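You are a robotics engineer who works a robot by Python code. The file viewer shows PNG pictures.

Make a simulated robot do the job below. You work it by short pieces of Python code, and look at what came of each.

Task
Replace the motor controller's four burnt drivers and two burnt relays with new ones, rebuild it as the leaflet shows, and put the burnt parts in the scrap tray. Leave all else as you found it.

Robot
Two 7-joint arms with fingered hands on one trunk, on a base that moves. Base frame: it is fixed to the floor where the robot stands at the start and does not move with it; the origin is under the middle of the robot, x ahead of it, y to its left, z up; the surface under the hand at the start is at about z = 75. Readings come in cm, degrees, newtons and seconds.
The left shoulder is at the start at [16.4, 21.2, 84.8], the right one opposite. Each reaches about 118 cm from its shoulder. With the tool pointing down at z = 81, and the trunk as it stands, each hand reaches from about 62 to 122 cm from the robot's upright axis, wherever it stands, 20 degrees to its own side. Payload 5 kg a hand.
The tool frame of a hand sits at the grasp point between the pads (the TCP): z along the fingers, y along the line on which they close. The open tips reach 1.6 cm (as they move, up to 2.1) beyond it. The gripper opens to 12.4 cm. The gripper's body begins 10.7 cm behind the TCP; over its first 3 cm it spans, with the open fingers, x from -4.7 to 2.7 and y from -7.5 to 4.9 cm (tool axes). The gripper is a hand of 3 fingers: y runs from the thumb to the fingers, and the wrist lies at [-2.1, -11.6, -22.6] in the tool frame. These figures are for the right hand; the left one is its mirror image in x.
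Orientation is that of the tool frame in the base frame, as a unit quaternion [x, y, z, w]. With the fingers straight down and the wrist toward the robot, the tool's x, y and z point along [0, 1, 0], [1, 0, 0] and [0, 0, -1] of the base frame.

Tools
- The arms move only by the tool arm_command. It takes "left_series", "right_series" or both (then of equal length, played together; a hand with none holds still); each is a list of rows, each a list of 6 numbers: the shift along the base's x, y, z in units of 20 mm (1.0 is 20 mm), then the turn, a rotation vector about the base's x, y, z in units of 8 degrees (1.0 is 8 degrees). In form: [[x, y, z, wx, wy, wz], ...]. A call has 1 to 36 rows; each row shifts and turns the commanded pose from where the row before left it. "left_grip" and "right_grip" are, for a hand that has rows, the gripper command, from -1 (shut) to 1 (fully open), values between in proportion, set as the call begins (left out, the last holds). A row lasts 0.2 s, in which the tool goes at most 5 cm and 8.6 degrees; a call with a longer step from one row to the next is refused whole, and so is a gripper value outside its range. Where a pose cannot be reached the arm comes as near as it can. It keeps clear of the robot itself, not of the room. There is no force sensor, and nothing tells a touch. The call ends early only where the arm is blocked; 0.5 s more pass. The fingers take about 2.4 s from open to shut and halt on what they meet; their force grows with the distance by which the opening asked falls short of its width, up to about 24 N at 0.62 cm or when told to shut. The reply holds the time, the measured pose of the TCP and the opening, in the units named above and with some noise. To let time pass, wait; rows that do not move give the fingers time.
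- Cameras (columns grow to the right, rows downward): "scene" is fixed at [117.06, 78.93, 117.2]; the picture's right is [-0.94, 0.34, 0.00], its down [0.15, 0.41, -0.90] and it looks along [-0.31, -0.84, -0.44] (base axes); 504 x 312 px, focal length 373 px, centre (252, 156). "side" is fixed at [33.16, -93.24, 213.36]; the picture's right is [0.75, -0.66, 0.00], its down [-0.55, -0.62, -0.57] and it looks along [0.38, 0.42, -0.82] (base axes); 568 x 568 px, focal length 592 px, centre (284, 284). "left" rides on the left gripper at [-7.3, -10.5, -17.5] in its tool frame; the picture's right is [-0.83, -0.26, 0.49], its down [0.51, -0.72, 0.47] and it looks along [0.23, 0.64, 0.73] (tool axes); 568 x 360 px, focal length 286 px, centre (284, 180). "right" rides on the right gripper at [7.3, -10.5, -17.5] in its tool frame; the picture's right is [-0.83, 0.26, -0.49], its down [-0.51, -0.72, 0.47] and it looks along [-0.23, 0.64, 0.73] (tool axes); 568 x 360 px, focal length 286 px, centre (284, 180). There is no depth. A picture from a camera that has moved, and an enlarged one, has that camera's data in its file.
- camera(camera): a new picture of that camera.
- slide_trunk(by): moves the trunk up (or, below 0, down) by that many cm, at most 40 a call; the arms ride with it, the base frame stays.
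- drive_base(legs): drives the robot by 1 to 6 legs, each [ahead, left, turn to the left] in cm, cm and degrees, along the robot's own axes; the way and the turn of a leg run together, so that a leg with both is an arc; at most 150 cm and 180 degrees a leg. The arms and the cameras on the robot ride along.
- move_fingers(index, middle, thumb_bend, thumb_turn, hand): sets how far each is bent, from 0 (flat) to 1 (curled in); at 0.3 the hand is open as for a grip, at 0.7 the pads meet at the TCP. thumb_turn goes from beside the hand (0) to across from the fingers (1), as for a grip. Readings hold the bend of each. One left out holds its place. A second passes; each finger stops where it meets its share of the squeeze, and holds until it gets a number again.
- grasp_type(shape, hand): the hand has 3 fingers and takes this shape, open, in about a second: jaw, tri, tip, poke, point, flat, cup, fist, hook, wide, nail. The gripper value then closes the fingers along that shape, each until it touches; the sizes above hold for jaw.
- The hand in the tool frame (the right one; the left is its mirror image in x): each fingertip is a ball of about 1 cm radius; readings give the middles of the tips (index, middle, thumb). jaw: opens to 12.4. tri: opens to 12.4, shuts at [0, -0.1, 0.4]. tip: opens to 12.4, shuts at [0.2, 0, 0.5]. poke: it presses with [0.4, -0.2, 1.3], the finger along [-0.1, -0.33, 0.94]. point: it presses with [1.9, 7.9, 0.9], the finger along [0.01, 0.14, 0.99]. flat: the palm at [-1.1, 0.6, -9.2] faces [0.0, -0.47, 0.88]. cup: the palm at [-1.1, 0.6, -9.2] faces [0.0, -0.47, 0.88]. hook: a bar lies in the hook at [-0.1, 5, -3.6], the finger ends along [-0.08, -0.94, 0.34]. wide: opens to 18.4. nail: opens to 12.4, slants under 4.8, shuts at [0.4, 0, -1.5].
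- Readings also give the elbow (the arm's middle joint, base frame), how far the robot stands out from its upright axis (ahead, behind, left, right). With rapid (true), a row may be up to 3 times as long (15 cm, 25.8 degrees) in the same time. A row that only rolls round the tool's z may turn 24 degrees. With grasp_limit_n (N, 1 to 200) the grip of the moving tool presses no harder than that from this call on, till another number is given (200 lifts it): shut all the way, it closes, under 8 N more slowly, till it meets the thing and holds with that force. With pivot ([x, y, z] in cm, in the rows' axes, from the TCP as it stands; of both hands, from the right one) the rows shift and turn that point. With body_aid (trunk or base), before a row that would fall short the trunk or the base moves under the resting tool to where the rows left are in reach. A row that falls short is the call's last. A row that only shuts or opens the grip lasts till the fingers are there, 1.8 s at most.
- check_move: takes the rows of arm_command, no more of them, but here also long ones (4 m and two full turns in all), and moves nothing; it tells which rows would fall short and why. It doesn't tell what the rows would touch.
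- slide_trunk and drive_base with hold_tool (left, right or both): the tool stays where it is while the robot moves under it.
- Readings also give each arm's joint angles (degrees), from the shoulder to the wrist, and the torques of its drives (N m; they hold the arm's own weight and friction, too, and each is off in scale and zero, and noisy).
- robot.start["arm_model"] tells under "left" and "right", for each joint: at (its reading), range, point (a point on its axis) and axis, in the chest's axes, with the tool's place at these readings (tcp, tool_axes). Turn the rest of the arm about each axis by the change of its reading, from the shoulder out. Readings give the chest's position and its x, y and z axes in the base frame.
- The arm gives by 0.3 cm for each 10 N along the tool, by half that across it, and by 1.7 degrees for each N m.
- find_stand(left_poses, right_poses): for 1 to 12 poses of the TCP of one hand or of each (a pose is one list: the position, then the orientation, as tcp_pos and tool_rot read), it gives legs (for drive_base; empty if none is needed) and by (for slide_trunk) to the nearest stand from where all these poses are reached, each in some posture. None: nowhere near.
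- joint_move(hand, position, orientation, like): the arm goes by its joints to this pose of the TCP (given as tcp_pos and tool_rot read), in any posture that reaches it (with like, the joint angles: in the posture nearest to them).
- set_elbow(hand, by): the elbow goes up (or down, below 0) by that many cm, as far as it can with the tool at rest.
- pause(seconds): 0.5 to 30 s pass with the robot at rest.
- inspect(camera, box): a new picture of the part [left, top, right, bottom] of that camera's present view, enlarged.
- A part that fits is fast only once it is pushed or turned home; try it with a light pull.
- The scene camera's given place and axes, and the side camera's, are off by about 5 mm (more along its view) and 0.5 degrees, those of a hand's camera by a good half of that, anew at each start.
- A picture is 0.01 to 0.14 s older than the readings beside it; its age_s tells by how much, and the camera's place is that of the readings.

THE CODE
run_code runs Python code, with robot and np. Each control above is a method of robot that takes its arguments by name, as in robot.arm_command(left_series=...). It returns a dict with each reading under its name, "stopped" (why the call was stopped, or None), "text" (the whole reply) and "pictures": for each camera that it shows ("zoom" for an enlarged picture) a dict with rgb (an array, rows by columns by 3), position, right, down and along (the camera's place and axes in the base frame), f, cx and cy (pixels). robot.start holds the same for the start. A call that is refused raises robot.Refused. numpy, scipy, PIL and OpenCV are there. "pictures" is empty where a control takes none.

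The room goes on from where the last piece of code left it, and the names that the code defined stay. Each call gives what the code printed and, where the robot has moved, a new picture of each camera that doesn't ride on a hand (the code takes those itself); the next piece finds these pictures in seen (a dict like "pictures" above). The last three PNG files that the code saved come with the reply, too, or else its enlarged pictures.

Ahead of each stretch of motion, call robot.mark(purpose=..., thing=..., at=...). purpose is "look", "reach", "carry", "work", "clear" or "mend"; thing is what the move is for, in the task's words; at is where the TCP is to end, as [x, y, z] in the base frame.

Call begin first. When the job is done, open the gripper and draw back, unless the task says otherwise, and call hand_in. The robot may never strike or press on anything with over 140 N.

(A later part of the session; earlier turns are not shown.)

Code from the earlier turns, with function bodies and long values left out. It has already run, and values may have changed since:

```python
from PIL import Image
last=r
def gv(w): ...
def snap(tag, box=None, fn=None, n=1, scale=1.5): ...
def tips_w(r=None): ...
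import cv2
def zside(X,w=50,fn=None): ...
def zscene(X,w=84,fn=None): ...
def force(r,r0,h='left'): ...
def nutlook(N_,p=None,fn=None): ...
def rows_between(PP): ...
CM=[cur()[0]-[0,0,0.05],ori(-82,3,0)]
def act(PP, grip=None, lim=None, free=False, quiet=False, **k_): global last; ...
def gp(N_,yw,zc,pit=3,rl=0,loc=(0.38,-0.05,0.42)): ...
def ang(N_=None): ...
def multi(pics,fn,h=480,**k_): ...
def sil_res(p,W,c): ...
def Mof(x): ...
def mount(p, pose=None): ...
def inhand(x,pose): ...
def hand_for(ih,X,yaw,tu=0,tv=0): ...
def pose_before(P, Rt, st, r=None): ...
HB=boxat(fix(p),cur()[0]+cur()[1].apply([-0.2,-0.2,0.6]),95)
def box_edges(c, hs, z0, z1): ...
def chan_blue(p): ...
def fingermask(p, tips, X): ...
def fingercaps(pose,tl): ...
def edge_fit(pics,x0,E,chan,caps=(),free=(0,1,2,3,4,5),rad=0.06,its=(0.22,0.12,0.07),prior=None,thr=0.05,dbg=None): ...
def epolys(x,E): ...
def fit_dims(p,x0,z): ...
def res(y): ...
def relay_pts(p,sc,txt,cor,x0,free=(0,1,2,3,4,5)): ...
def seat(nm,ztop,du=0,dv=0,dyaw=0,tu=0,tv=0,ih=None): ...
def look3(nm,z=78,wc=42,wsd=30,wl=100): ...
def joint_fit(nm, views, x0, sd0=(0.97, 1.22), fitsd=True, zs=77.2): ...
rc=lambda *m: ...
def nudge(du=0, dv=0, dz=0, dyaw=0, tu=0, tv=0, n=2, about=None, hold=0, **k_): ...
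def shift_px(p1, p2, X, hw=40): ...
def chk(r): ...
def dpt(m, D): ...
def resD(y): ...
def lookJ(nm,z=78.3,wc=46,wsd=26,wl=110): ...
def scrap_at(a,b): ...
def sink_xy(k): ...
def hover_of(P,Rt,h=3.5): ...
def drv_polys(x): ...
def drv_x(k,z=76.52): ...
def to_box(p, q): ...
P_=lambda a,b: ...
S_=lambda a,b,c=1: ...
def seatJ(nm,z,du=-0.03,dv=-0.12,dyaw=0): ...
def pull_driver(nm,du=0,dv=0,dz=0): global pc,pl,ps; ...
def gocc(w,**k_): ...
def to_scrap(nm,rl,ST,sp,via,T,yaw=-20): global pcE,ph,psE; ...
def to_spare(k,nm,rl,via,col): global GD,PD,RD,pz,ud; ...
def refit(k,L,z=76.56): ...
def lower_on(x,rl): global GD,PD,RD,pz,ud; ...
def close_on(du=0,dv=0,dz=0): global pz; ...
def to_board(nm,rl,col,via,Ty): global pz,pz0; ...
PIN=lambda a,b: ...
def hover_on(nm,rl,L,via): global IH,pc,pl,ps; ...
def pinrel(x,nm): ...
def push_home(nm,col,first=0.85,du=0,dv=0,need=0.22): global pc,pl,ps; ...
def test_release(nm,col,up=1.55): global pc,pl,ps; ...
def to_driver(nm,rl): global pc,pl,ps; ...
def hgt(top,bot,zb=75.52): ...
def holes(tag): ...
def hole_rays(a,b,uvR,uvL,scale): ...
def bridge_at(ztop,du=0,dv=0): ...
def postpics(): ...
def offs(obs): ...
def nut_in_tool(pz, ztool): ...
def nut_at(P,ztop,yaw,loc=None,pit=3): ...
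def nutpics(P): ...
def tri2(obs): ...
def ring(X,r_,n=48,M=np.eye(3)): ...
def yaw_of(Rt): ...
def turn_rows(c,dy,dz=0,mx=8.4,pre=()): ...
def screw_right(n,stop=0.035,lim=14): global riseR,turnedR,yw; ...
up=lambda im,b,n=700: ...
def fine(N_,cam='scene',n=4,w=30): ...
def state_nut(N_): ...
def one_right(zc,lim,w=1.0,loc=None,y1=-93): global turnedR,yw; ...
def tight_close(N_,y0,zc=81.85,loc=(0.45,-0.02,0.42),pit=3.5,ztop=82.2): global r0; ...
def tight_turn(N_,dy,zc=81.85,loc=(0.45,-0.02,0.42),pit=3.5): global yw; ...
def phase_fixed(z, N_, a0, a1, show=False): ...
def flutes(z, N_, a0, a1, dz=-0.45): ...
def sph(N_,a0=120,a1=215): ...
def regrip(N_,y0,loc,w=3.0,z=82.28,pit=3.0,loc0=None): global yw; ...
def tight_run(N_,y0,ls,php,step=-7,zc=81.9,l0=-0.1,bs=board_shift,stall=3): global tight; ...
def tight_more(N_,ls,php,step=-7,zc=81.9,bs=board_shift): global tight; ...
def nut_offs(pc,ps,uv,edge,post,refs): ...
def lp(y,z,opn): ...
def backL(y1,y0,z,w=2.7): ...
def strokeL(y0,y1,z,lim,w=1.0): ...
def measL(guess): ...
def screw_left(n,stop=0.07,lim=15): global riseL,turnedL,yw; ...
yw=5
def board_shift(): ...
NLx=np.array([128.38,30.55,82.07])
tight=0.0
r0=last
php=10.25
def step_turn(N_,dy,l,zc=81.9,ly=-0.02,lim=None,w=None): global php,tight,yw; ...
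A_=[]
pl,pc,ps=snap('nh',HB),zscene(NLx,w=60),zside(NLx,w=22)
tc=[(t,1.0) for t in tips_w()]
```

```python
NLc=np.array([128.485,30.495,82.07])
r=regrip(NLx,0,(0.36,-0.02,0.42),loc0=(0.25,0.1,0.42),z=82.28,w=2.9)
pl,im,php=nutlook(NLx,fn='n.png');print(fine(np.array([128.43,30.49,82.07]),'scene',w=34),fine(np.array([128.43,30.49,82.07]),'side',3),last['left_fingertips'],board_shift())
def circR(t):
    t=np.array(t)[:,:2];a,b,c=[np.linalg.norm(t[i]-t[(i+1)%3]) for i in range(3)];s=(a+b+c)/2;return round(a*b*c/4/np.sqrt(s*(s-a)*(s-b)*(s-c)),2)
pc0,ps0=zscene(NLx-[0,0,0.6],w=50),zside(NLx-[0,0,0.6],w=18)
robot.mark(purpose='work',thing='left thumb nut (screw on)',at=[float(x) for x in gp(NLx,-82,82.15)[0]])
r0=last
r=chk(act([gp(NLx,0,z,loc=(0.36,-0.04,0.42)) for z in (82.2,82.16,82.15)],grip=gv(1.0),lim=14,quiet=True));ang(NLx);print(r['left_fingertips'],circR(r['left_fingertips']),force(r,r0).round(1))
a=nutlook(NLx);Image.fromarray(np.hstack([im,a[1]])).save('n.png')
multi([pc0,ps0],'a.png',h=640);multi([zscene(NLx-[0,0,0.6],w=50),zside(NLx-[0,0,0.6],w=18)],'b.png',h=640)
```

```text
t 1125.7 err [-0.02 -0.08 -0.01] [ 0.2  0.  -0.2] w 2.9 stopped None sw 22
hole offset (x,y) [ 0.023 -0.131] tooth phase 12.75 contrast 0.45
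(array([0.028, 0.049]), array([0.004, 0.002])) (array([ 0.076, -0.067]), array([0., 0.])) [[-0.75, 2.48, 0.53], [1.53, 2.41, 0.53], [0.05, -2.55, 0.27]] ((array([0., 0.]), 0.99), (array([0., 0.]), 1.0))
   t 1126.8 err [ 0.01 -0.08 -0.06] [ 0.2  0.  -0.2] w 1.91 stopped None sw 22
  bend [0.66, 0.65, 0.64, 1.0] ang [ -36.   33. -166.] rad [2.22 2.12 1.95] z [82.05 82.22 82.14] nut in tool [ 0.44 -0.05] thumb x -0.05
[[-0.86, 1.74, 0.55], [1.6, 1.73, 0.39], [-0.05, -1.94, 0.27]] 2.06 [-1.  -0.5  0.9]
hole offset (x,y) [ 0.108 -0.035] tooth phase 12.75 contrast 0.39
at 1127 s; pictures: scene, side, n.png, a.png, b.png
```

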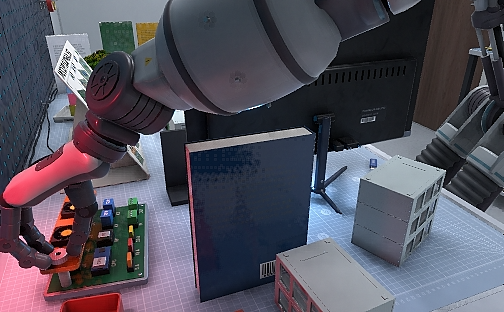

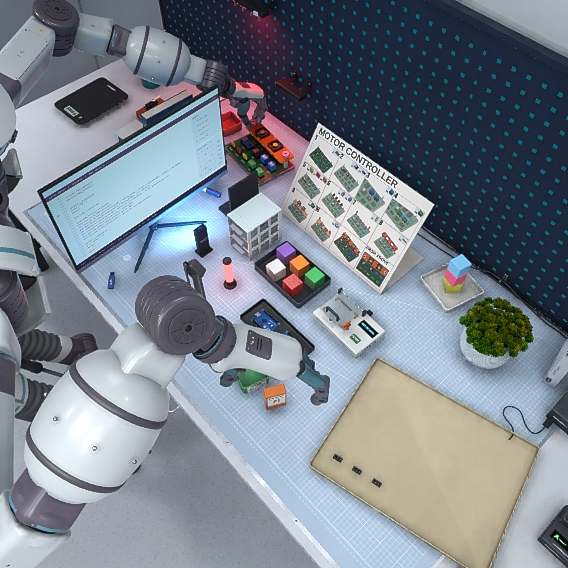

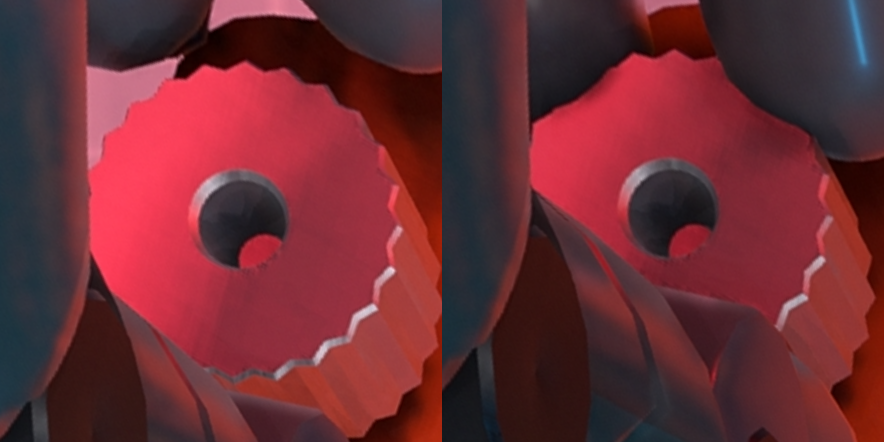

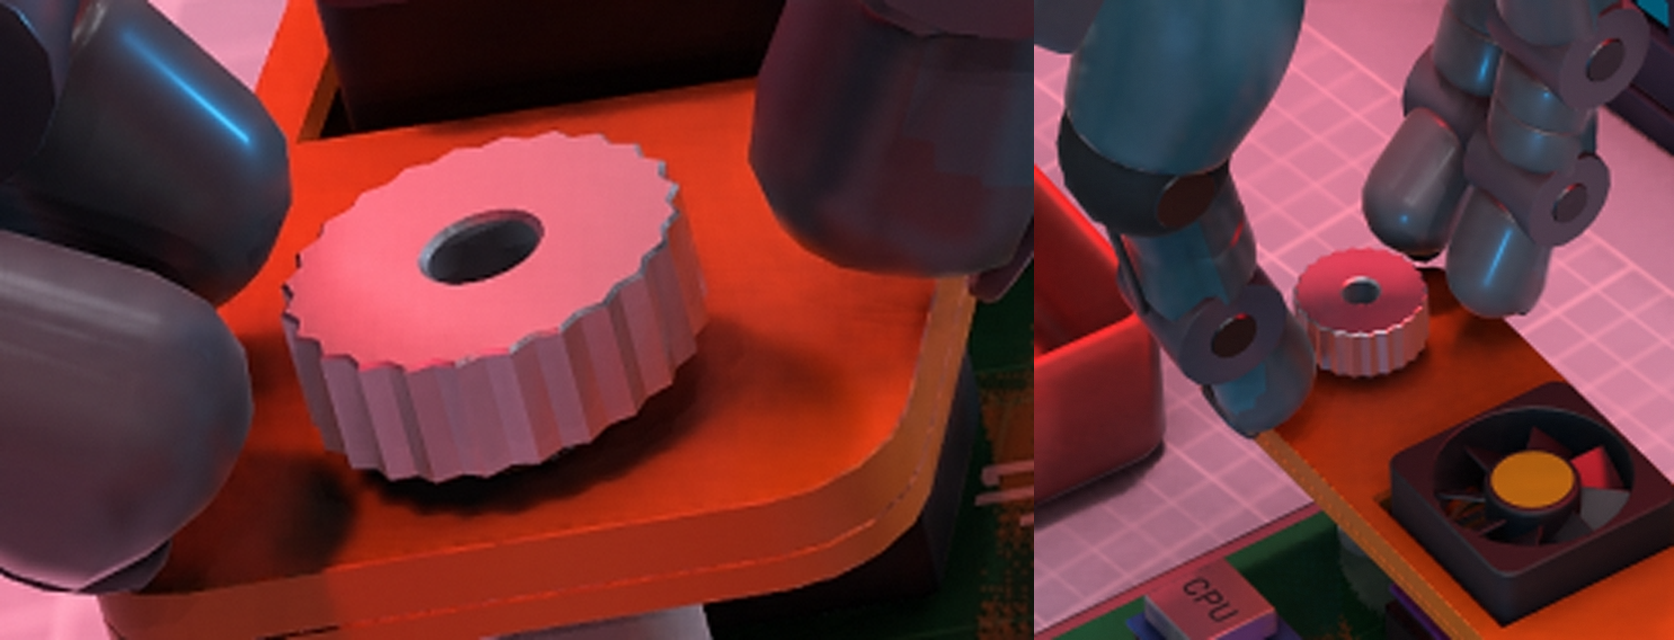

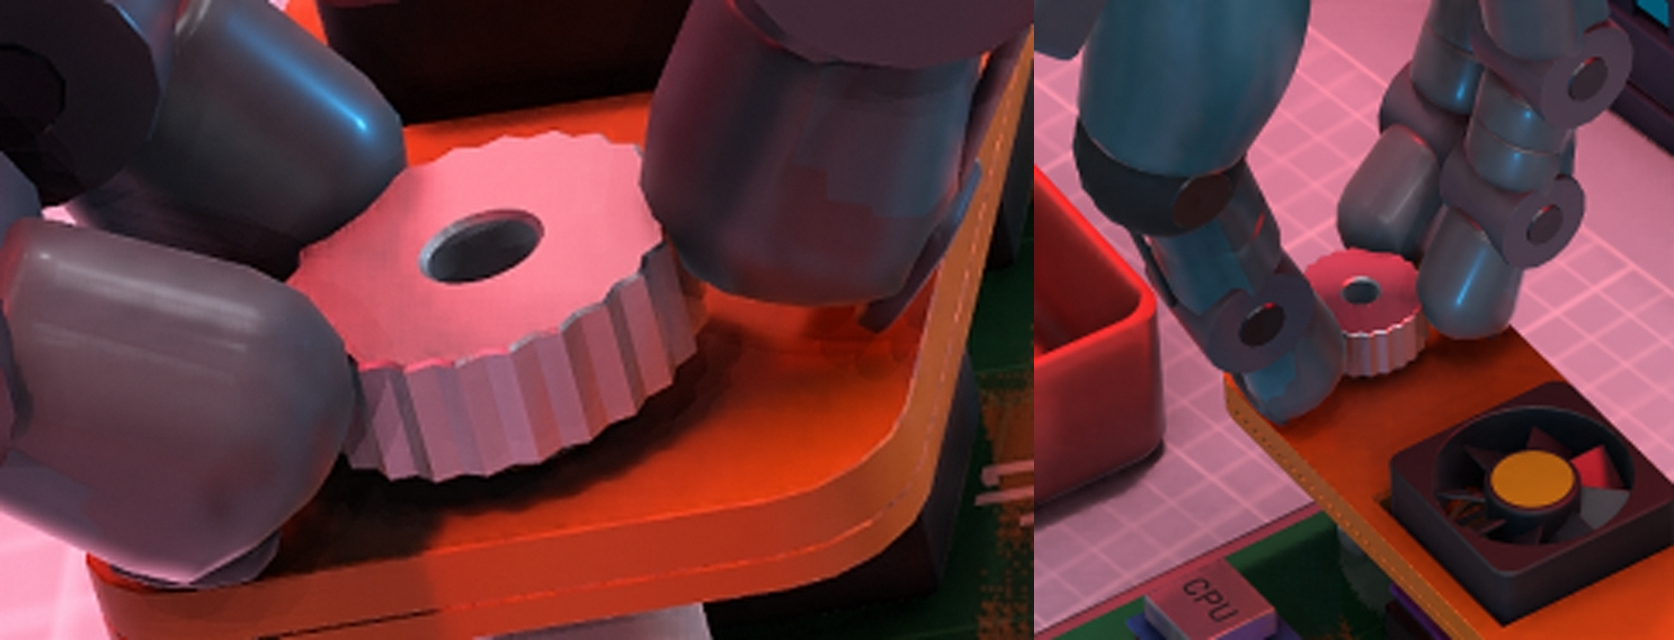

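```python
php=12.75;tight=0.0;A_=[]
for i in range(4):
    A_.append(step_turn(NLx,-8,0.36,zc=82.1,ly=-0.04));print('   R',circR(last['left_fingertips']),last['left_grip_width'])
    if not -0.6<last['left_fingertips'][2][0]<0.5 or tips_w()[:,2].max()>82.5:break
Image.fromarray(np.hstack(A_)).save('n.png')
```

```text
t 1127.7 err [ 0.04 -0.04 -0.04] [-0.1  0.1 -0.1] w 1.84 stopped None sw 23
  bend [0.66, 0.66, 0.64, 1.0] ang [ -41.   25. -173.] rad [2.1  2.11 1.8 ] z [82.16 82.19 82.13] nut in tool [ 0.4  -0.09] thumb x -0.08
hole offset (x,y) [0.196 0.085] tooth phase 12.25 contrast 0.29
  F [ 1.8 -2.1 -1.1] [[-0.74, 1.68, 0.41], [1.53, 1.69, 0.37], [-0.08, -1.82, 0.26]] board (array([0., 0.]), 0.99) 
   nut turned 0.5 total 0.5 yaw -8
   R 1.96 1.84
   t 1128.5 err [0.04 0.07 0.08] [0.1 0.  0.2] w 1.78 stopped None sw 25
  bend [0.66, 0.66, 0.65, 1.0] ang [ -50.   20. -178.] rad [2.04 2.15 1.72] z [82.32 82.32 82.24] nut in tool [ 0.28 -0.06] thumb x -0.25
hole offset (x,y) [0.019 0.042] tooth phase 11.75 contrast 0.21
  F [ 3.  -2.1 -1.7] [[-0.86, 1.64, 0.36], [1.53, 1.69, 0.37], [-0.25, -1.69, 0.27]] board (array([0., 0.]), 0.99) 
   nut turned 0.5 total 1.0 yaw -16
   R 1.93 1.78
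   t 1129.3 err [0.06 0.05 0.1 ] [ 0.2 -0.1  0.2] w 1.72 stopped None sw 25
  bend [0.67, 0.65, 0.65, 1.0] ang [-58.   9. 175.] rad [2.06 2.17 1.71] z [82.34 82.38 82.26] nut in tool [ 0.29 -0.08] thumb x -0.25
hole offset (x,y) [ 0.054 -0.085] tooth phase 8.25 contrast 0.24
  F [ 2.7 -1.7  0.5] [[-0.86, 1.64, 0.36], [1.48, 1.75, 0.34], [-0.25, -1.69, 0.27]] board (array([0., 0.]), 1.0) 
   nut turned 3.5 total 4.5 yaw -24
   R 1.94 1.72
   t 1130.2 err [-0.11 -0.23  0.07] [-0.3  0.1 -0.1] w 1.68 stopped None sw 23
  bend [0.69, 0.65, 0.65, 1.0] ang [-76.  -3. 176.] rad [2.14 2.18 1.85] z [82.18 82.16 82.23] nut in tool [ 0.61 -0.07] thumb x -0.25
hole offset (x,y) [ 0.038 -0.023] tooth phase 8.5 contrast 0.22
  F [4.3 0.5 2.1] [[-0.86, 1.49, 0.5], [1.66, 1.84, 0.52], [-0.25, -1.69, 0.27]] board (array([0., 0.]), 1.0) 
   nut turned -0.25 total 4.25 yaw -32
   R 2.01 1.68
at 1130 s; pictures: scene, side, n.png
```

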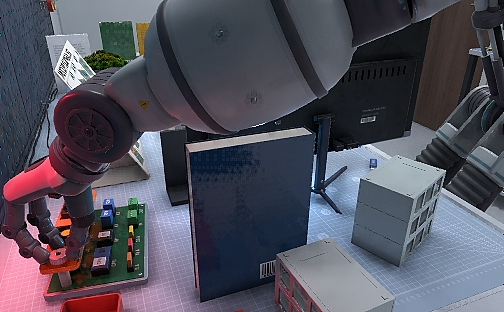

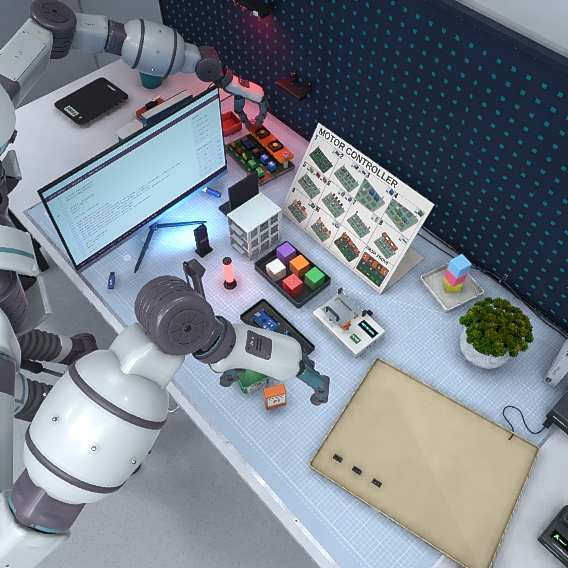

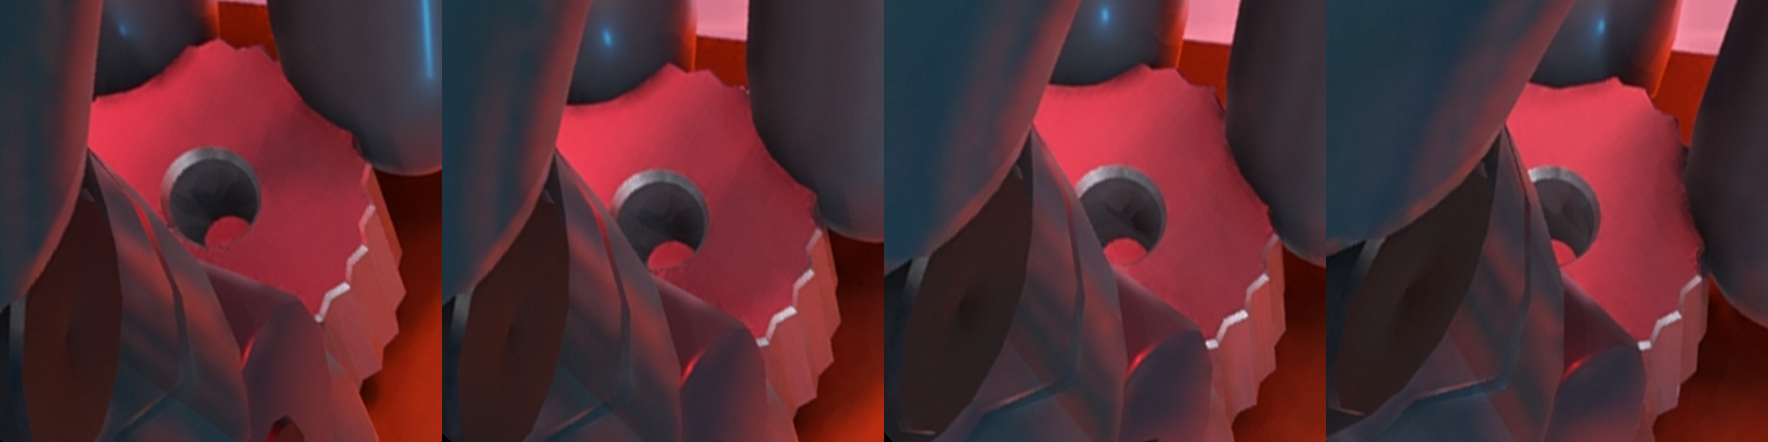

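```python
NLx=np.array([128.42,30.53,82.07]);LTC=(-0.12,-0.02,0.42)
robot.mark(purpose='reach',thing='left thumb nut (fresh grip)',at=[float(x) for x in gp(NLx,-32,82.2,loc=LTC)[0]])
r=chk(act([gp(NLx,-32,82.15,loc=(0.36,-0.02,0.42)),gp(NLx,-31.5,82.2,loc=(0.25,0,0.42)),gp(NLx,-31,82.2,loc=(0.0,0,0.42)),gp(NLx,-31,82.15,loc=LTC)],grip=gv(2.9),free=True,quiet=True));yw=-31
php=nutlook(NLx)[2];r0=last
robot.mark(purpose='work',thing='left thumb nut (tighten)',at=[float(x) for x in gp(NLx,-88,81.95)[0]])
r=chk(act([gp(NLx,-31,z,loc=LTC) for z in (82.05,81.98,81.93,81.9)],grip=gv(0.3),lim=18,quiet=True));ang(NLx);print(r['left_fingertips'],circR(r['left_fingertips']),force(r,r0).round(1))
a=nutlook(NLx,fn='n.png')
```

```text
t 1132.1 err [-0.11 -0.08  0.03] [-0.2  0.1 -0.2] w 2.94 stopped None sw 23
hole offset (x,y) [-0.012  0.035] tooth phase 9.0 contrast 0.56
   t 1133.3 err [-0.09 -0.1   0.27] [ 0.1  0.  -0. ] w 1.42 stopped None sw 23
  bend [0.66, 0.68, 0.63, 1.0] ang [-64.  21. 150.] rad [1.74 2.01 2.11] z [82.08 82.18 82.23] nut in tool [ 0.01 -0.  ] thumb x -0.01
[[-0.92, 1.46, 0.58], [1.6, 1.24, 0.48], [-0.01, -2.1, 0.25]] 1.96 [-0.4  3.  -2.9]
hole offset (x,y) [0.046 0.023] tooth phase 9.25 contrast 0.32
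at 1133 s; pictures: scene, side, n.png
```

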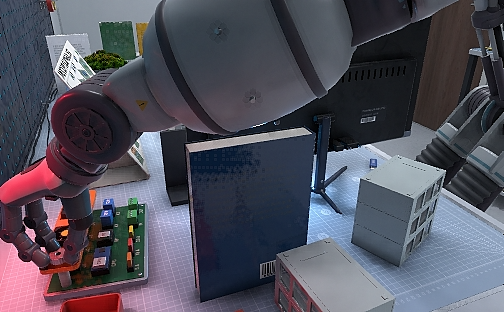

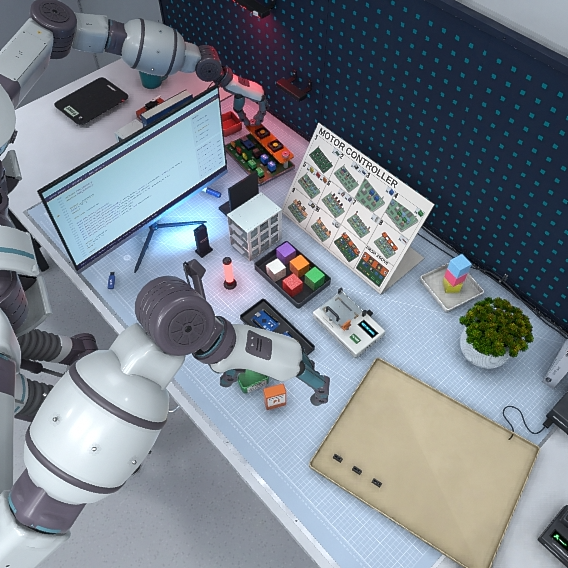

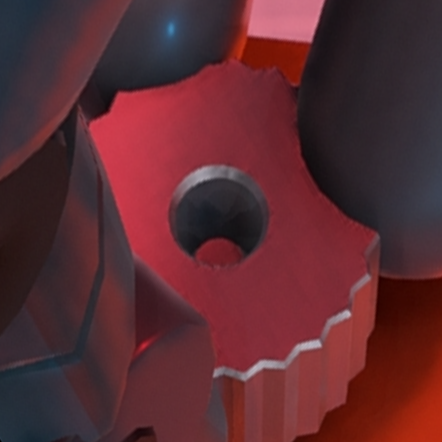

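```python
php=9.25;tight=4.0;A_=[]
for l in (-0.2,-0.2,-0.15,-0.1):
    A_.append(step_turn(NLx,-7,l,zc=81.92));print('   R',circR(last['left_fingertips']),last['left_grip_width'])
    if not -0.65<last['left_fingertips'][2][0]<0.4 or tips_w()[:,2].max()>82.5 or circR(last['left_fingertips'])<1.7:break
Image.fromarray(np.hstack(A_)).save('n.png')
```

```text
t 1134.0 err [-0.19 -0.04 -0.02] [-0.1  0.   0.2] w 1.1 stopped None sw 19
  bend [0.67, 0.71, 0.65, 1.0] ang [-70.  29. 144.] rad [1.56 1.77 1.63] z [81.93 82.05 82.04] nut in tool [-0.05  0.12] thumb x -0.1
hole offset (x,y) [ 0.081 -0.015] tooth phase 9.5 contrast 0.30
  F [ 2.4  3.2 -2.1] [[-0.87, 1.43, 0.47], [1.58, 0.81, 0.31], [-0.1, -1.51, 0.2]] board (array([0., 0.]), 1.0) 
   nut turned -0.25 total 3.75 yaw -38
   R 1.64 1.1
at 1134 s; pictures: scene, side, n.png
```

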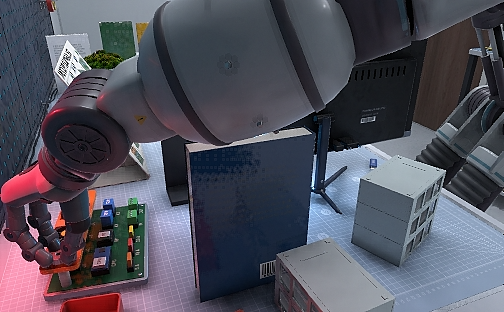

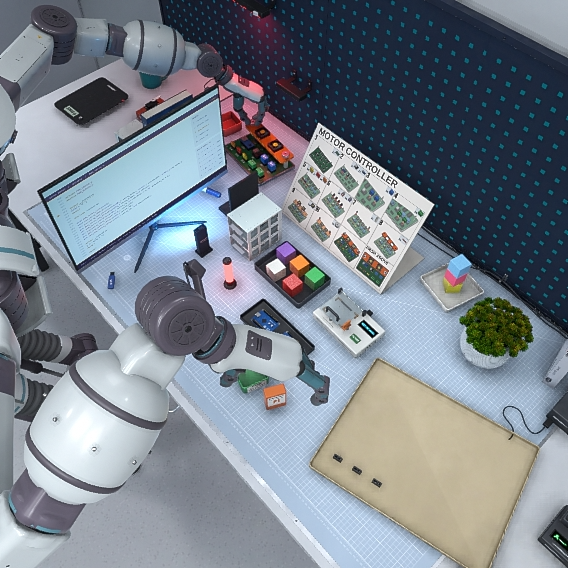

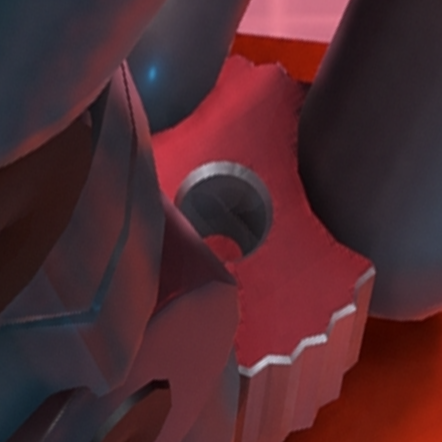

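```python
import inspect as _i
A=nutpics(NLx)
ims=[a['rgb'] for a in A]
h=600
ims=[cv2.resize(np.asarray(i),(int(i.shape[1]*h/i.shape[0]),h)) for i in ims]
im=np.hstack(ims)
if im.shape[1]>1950: im=cv2.resize(im,(1950,int(h*1950/im.shape[1])))
Image.fromarray(im).save('a.png')
print(last['text'])
ang(NLx)
```

```text
t: 1134.0
left_tcp_pos: [128.35, 30.65, 82.32]
left_tool_rot: [0.898, 0.44, 0.011, 0.024]
left_grip_width: 1.1
left_shape: jaw
left_bend: [0.67, 0.71, 0.65, 1.0]
left_fingertips: [[-0.87, 1.43, 0.47], [1.58, 0.81, 0.31], [-0.1, -1.51, 0.2]]
left_joint angles: [109.7, 60.6, -109.2, 69.8, 111.9, -27.6, -23.0]
left_joint torques: [33.93, 3.39, 14.1, -2.85, -0.43, 1.25, -0.24]
left_elbow: [81.8, 54.88, 121.94]
right_tcp_pos: [57.78, -62.5, 128.0]
right_tool_rot: [0.933, 0.36, 0.002, 0.001]
right_grip_width: 12.39
right_shape: jaw
right_bend: [0.3, 0.3, 0.3, 0.97]
right_fingertips: [[0.91, 7.17, 0.33], [-1.58, 7.15, 0.49], [-0.04, -7.2, 0.18]]
right_joint angles: [107.6, 102.7, -47.6, 123.4, -98.0, 93.8, -131.7]
right_joint torques: [12.36, 6.3, 14.35, -3.26, -0.98, -0.71, 0.46]
right_elbow: [9.82, -58.16, 129.36]
left joints allow a turn about the tool's z of: [60.0, 0.0]
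trunk travel left (down, up): [-45.2, 11.2]
robot x, y, heading: [31.64, 6.83, -17.9]
stands out: [91.3, 26.0, 70.8, 76.7]
chest position: [36.1, 5.35, 126.61]
chest axes: [[0.8577, -0.2783, -0.4324], [0.3087, 0.9512, 0.0002], [0.4112, -0.1336, 0.9017]]
  bend [0.67, 0.71, 0.65, 1.0] ang [-70.  29. 144.] rad [1.56 1.77 1.63] z [81.93 82.05 82.04] nut in tool [-0.05  0.12] thumb x -0.1
at 1134 s; pictures: a.png
```

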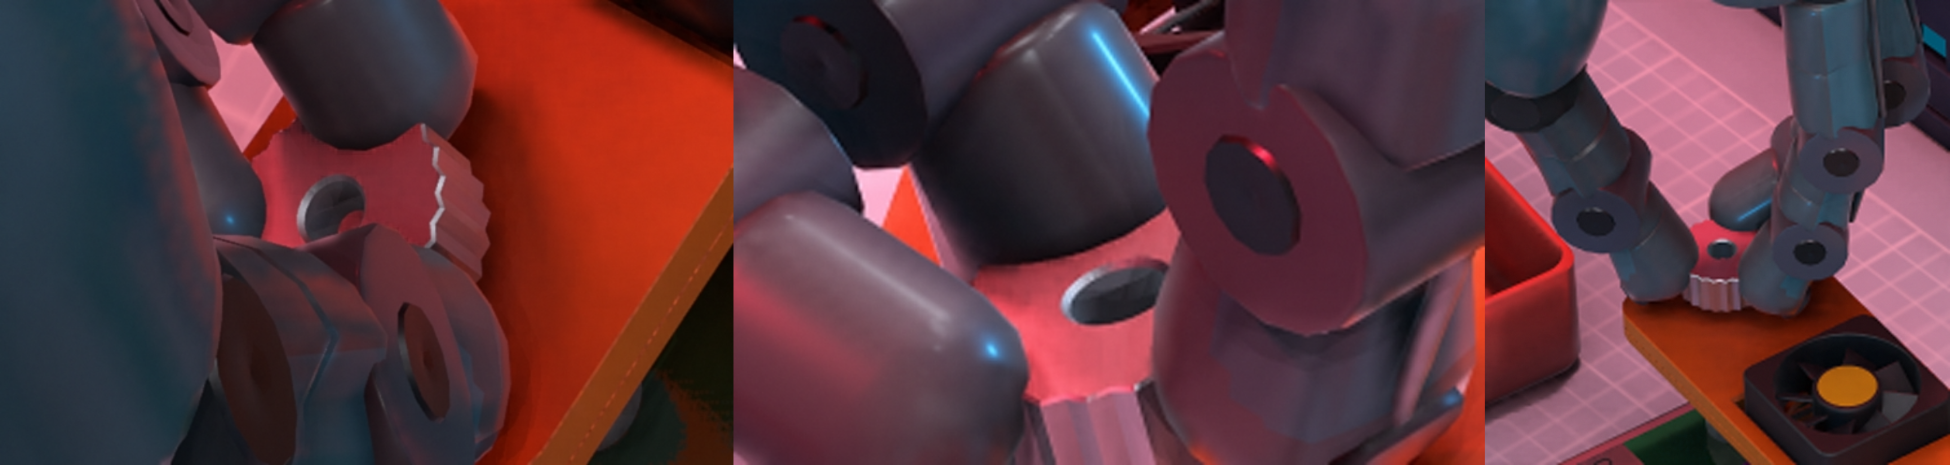

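```python
robot.mark(purpose='work',thing='left thumb nut (tighten)',at=[float(x) for x in gp(NLx,-52,81.92,loc=(-0.2,-0.02,0.42))[0]])
a1=step_turn(NLx,-10,-0.2,zc=81.92)
print(circR(last['left_fingertips']))
Image.fromarray(a1).save('n.png')
```

```text
t 1135.0 err [-0.27  0.03 -0.03] [ 0.3  0.  -0.3] w 0.88 stopped None sw 16
  bend [0.68, 0.71, 0.66, 1.0] ang [-94.  23. 138.] rad [1.47 1.66 1.79] z [81.83 82.03 82.01] nut in tool [-0.02  0.19] thumb x -0.22
hole offset (x,y) [ 0.012 -0.131] tooth phase 7.25 contrast 0.27
  F [2.3 3.5 2.3] [[-1.08, 1.21, 0.54], [1.55, 0.73, 0.32], [-0.22, -1.58, 0.22]] board (array([0., 0.]), 1.0) 
   nut turned 2.25 total 6.0 yaw -48
1.64
at 1135 s; pictures: scene, side, n.png
```

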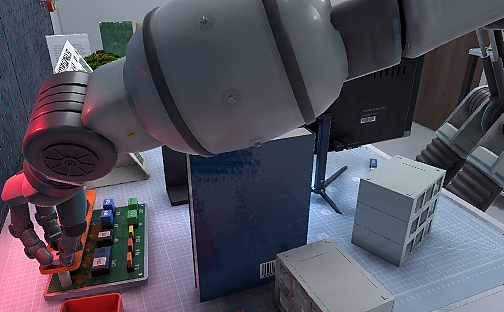

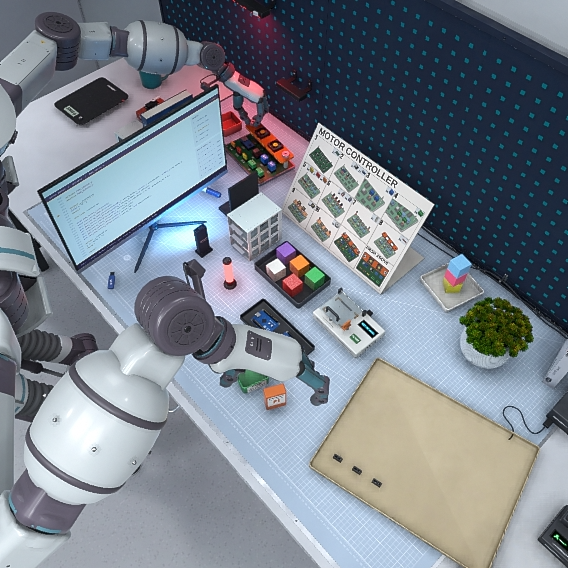

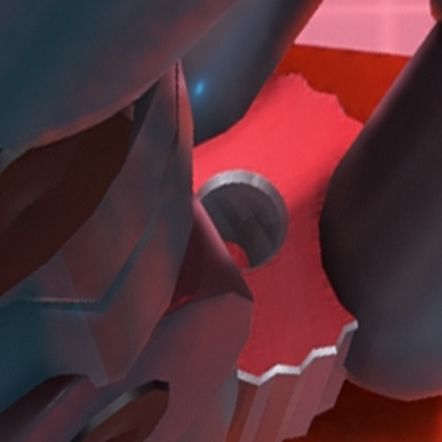

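```python
regrip(NLx,-28,(0.40,0,0.42),w=3.0,z=82.3,loc0=(0.1,0.03,0.42))
ang(NLx);r0=last
a=nutlook(NLx);php=a[2]
print(fine(NLx,'scene',w=34))
Image.fromarray(a[1]).save('n.png')
```

```text
   t 1136.6 err [ 0.04 -0.03 -0.11] [ 0.2 -0.2  0.3] w 2.91 stopped None sw 26
  bend [0.6, 0.6, 0.61, 1.0] ang [-58.  -5. 162.] rad [2.7  2.78 2.61] z [82.21 82.24 82.02] nut in tool [ 0.4  -0.05] thumb x -0.02
hole offset (x,y) [ 0.004 -0.1  ] tooth phase 7.25 contrast 0.47
(array([0.055, 0.049]), array([0.003, 0.003]))
at 1137 s; pictures: scene, side, n.png
```

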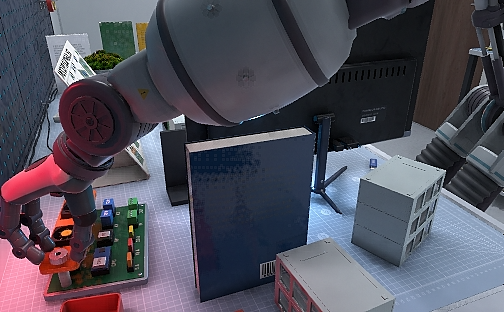

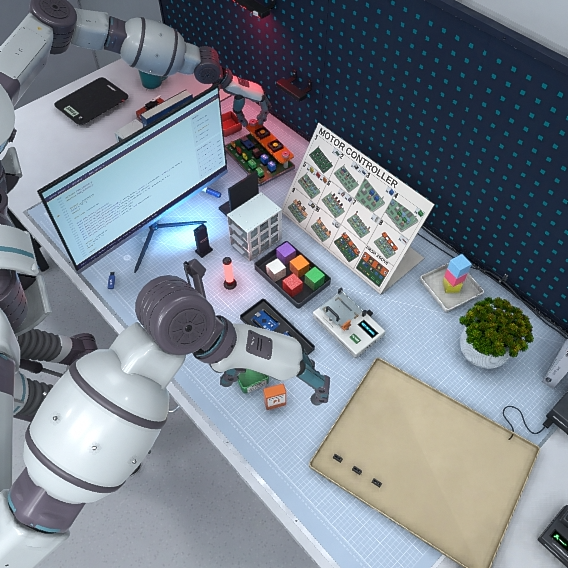

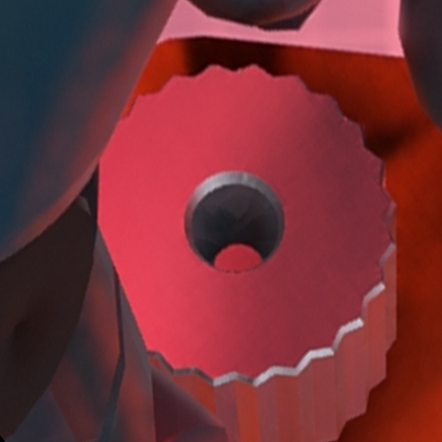

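```python
robot.mark(purpose='work',thing='left thumb nut (tighten)',at=[float(x) for x in gp(NLx,-85,82.1,loc=(0.4,-0.02,0.42))[0]])
r=chk(act([gp(NLx,-28,z,loc=(0.40,-0.02,0.42)) for z in (82.2,82.12,82.1)],grip=gv(0.7),lim=17,quiet=True))
ang(NLx);print(r['left_fingertips'],circR(r['left_fingertips']),force(last,r0).round(1))
a=nutlook(NLx);Image.fromarray(a[1]).save('n.png')
```

```text
t 1137.7 err [-0.11  0.04  0.14] [ 0.2 -0.2  0. ] w 1.65 stopped None sw 26
  bend [0.67, 0.65, 0.64, 1.0] ang [-67.   7. 163.] rad [1.97 2.11 1.9 ] z [82.16 82.17 82.26] nut in tool [0.41 0.09] thumb x 0.05
[[-0.83, 1.62, 0.58], [1.63, 1.81, 0.6], [0.05, -1.76, 0.31]] 1.98 [ 1.6  1.1 -0.7]
hole offset (x,y) [ 0.062 -0.004] tooth phase 7.25 contrast 0.28
at 1138 s; pictures: scene, side, n.png
```

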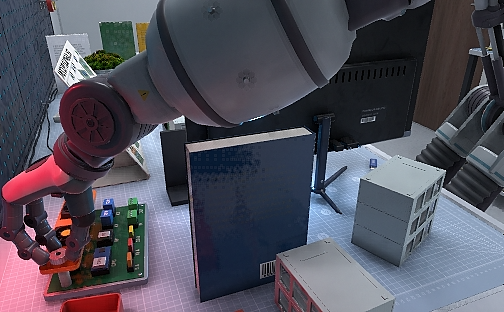

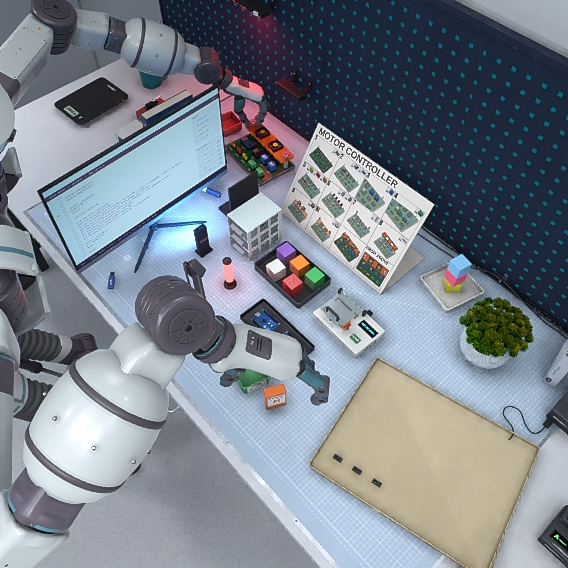

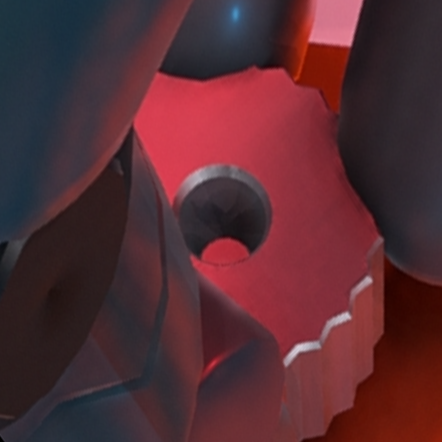

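```python
a1=step_turn(NLx,-12,0.36,zc=82.05,lim=20,w=0.6)
print(circR(last['left_fingertips']),last['left_joint torques'])
Image.fromarray(a1).save('n.png')
```

```text
t 1138.6 err [-0.14  0.05  0.01] [-0.1 -0.1  0.1] w 1.64 stopped None sw 19
  bend [0.66, 0.66, 0.65, 1.0] ang [-79.  -4. 161.] rad [1.95 2.03 1.96] z [81.99 82.2  82.04] nut in tool [0.41 0.12] thumb x -0.3
hole offset (x,y) [ 0.015 -0.031] tooth phase 6.75 contrast 0.21
  F [-1.8  0.6  3.4] [[-0.83, 1.62, 0.58], [1.61, 1.76, 0.37], [-0.3, -1.71, 0.35]] board (array([0., 0.]), 1.0) 
   nut turned 0.5 total 6.5 yaw -40
1.99 [35.35, 1.54, 16.45, -0.19, 0.54, 1.25, 0.03]
at 1139 s; pictures: scene, side, n.png
```

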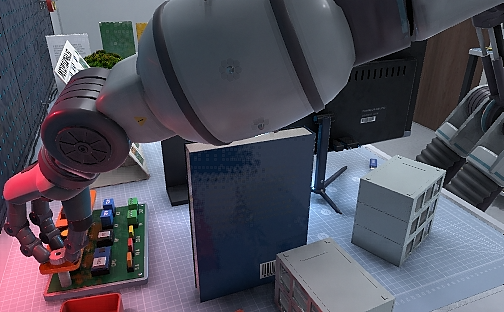

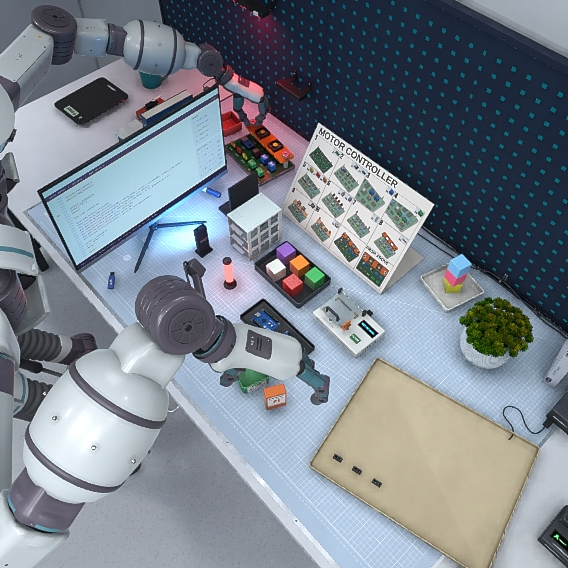

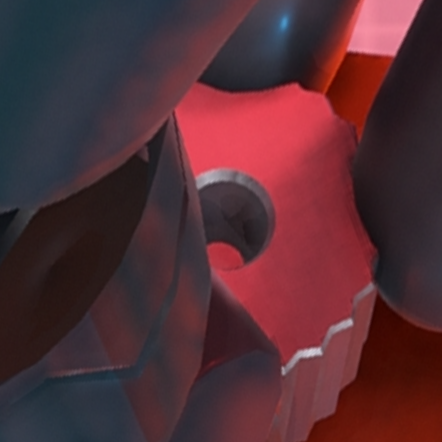

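```python
print(r0['left_joint torques'])
a1=step_turn(NLx,-8,0.18,zc=82.0)
print(circR(last['left_fingertips']),last['left_joint torques'])
Image.fromarray(a1).save('n.png')
```

```text
[34.49, -2.57, 15.72, -2.49, 0.21, 1.04, 0.2]
   t 1139.4 err [-0.2   0.01  0.12] [0.1 0.1 0.3] w 1.68 stopped None sw 15
  bend [0.68, 0.66, 0.65, 1.0] ang [-90.  -9. 153.] rad [1.8  2.07 1.96] z [82.17 82.26 82.11] nut in tool [0.33 0.12] thumb x -0.38
hole offset (x,y) [-0.142 -0.077] tooth phase 6.25 contrast 0.25
  F [0.5 3.7 2. ] [[-0.88, 1.47, 0.44], [1.61, 1.76, 0.37], [-0.38, -1.7, 0.35]] board (array([0., 0.]), 0.99) 
   nut turned 0.5 total 7.0 yaw -48
2.0 [35.19, 4.96, 14.67, -2.18, -0.01, 1.61, -0.1]
at 1139 s; pictures: scene, side, n.png
```

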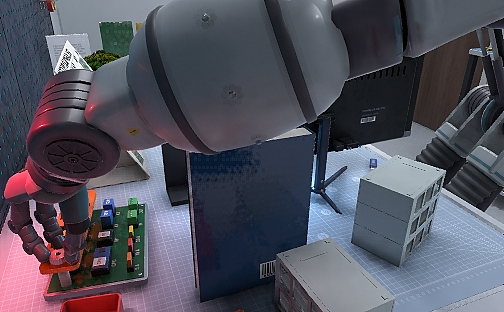

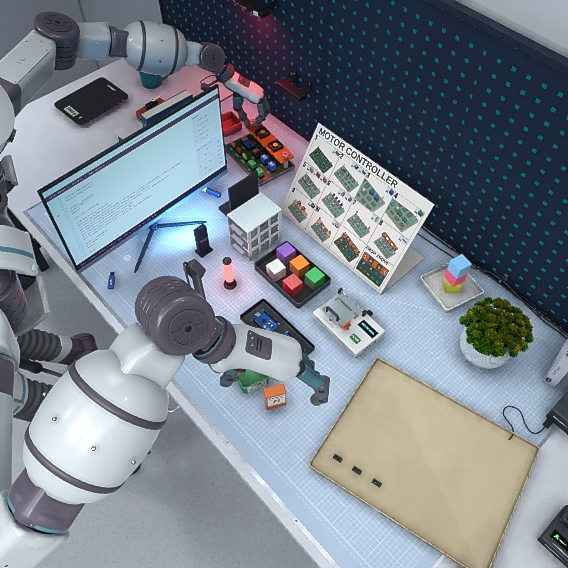

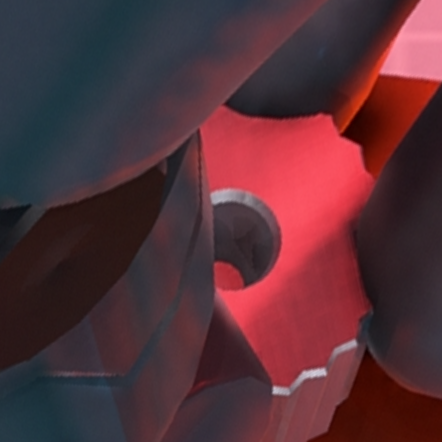

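```python
PP=[gp(NLx,-48.5,82.05,loc=(0.28,-0.02,0.42)),gp(NLx,-67,82.05,loc=(0.26,-0.02,0.42)),gp(NLx,-86,82.05,loc=(0.24,-0.02,0.42))]
rows=rows_between([tuple(CM)]+PP)
print(robot.check_move(left_series=rows)['text'])
r=chk(act(PP,grip=gv(0.5),lim=200,quiet=True,rapid=True));yw=-86
ang(NLx);print(r['left_fingertips'],circR(r['left_fingertips']),force(last,r0).round(1),last['left_joint torques'],board_shift())
a=nutlook(NLx);print(php,'->',a[2]);Image.fromarray(a[1]).save('n.png')
```

```text
every row is in reach
left fingertips at the last pose, as now bent (base frame): [[127.4, 28.9, 82.2], [129.9, 28.9, 82.2], [127.6, 32.1, 82.1]]
   t 1140.5 err [-0.1   0.08  0.08] [-0.1 -0.   0.5] w 1.57 stopped None sw 7
  bend [0.67, 0.66, 0.65, 1.0] ang [-127.  -48.  113.] rad [1.85 1.94 1.87] z [82.19 82.22 82.16] nut in tool [0.33 0.07] thumb x -0.26
[[-0.88, 1.47, 0.44], [1.5, 1.62, 0.42], [-0.26, -1.7, 0.3]] 1.89 [-5.1  0.9  7.2] [39.16, 5.77, 11.28, 2.14, 1.44, -0.16, 0.05] ((array([0., 0.]), 0.99), (array([0., 0.]), 1.0))
hole offset (x,y) [-0.042 -0.   ] tooth phase 7.25 contrast 0.19
6.25 -> 7.25
at 1140 s; pictures: scene, side, n.png
```

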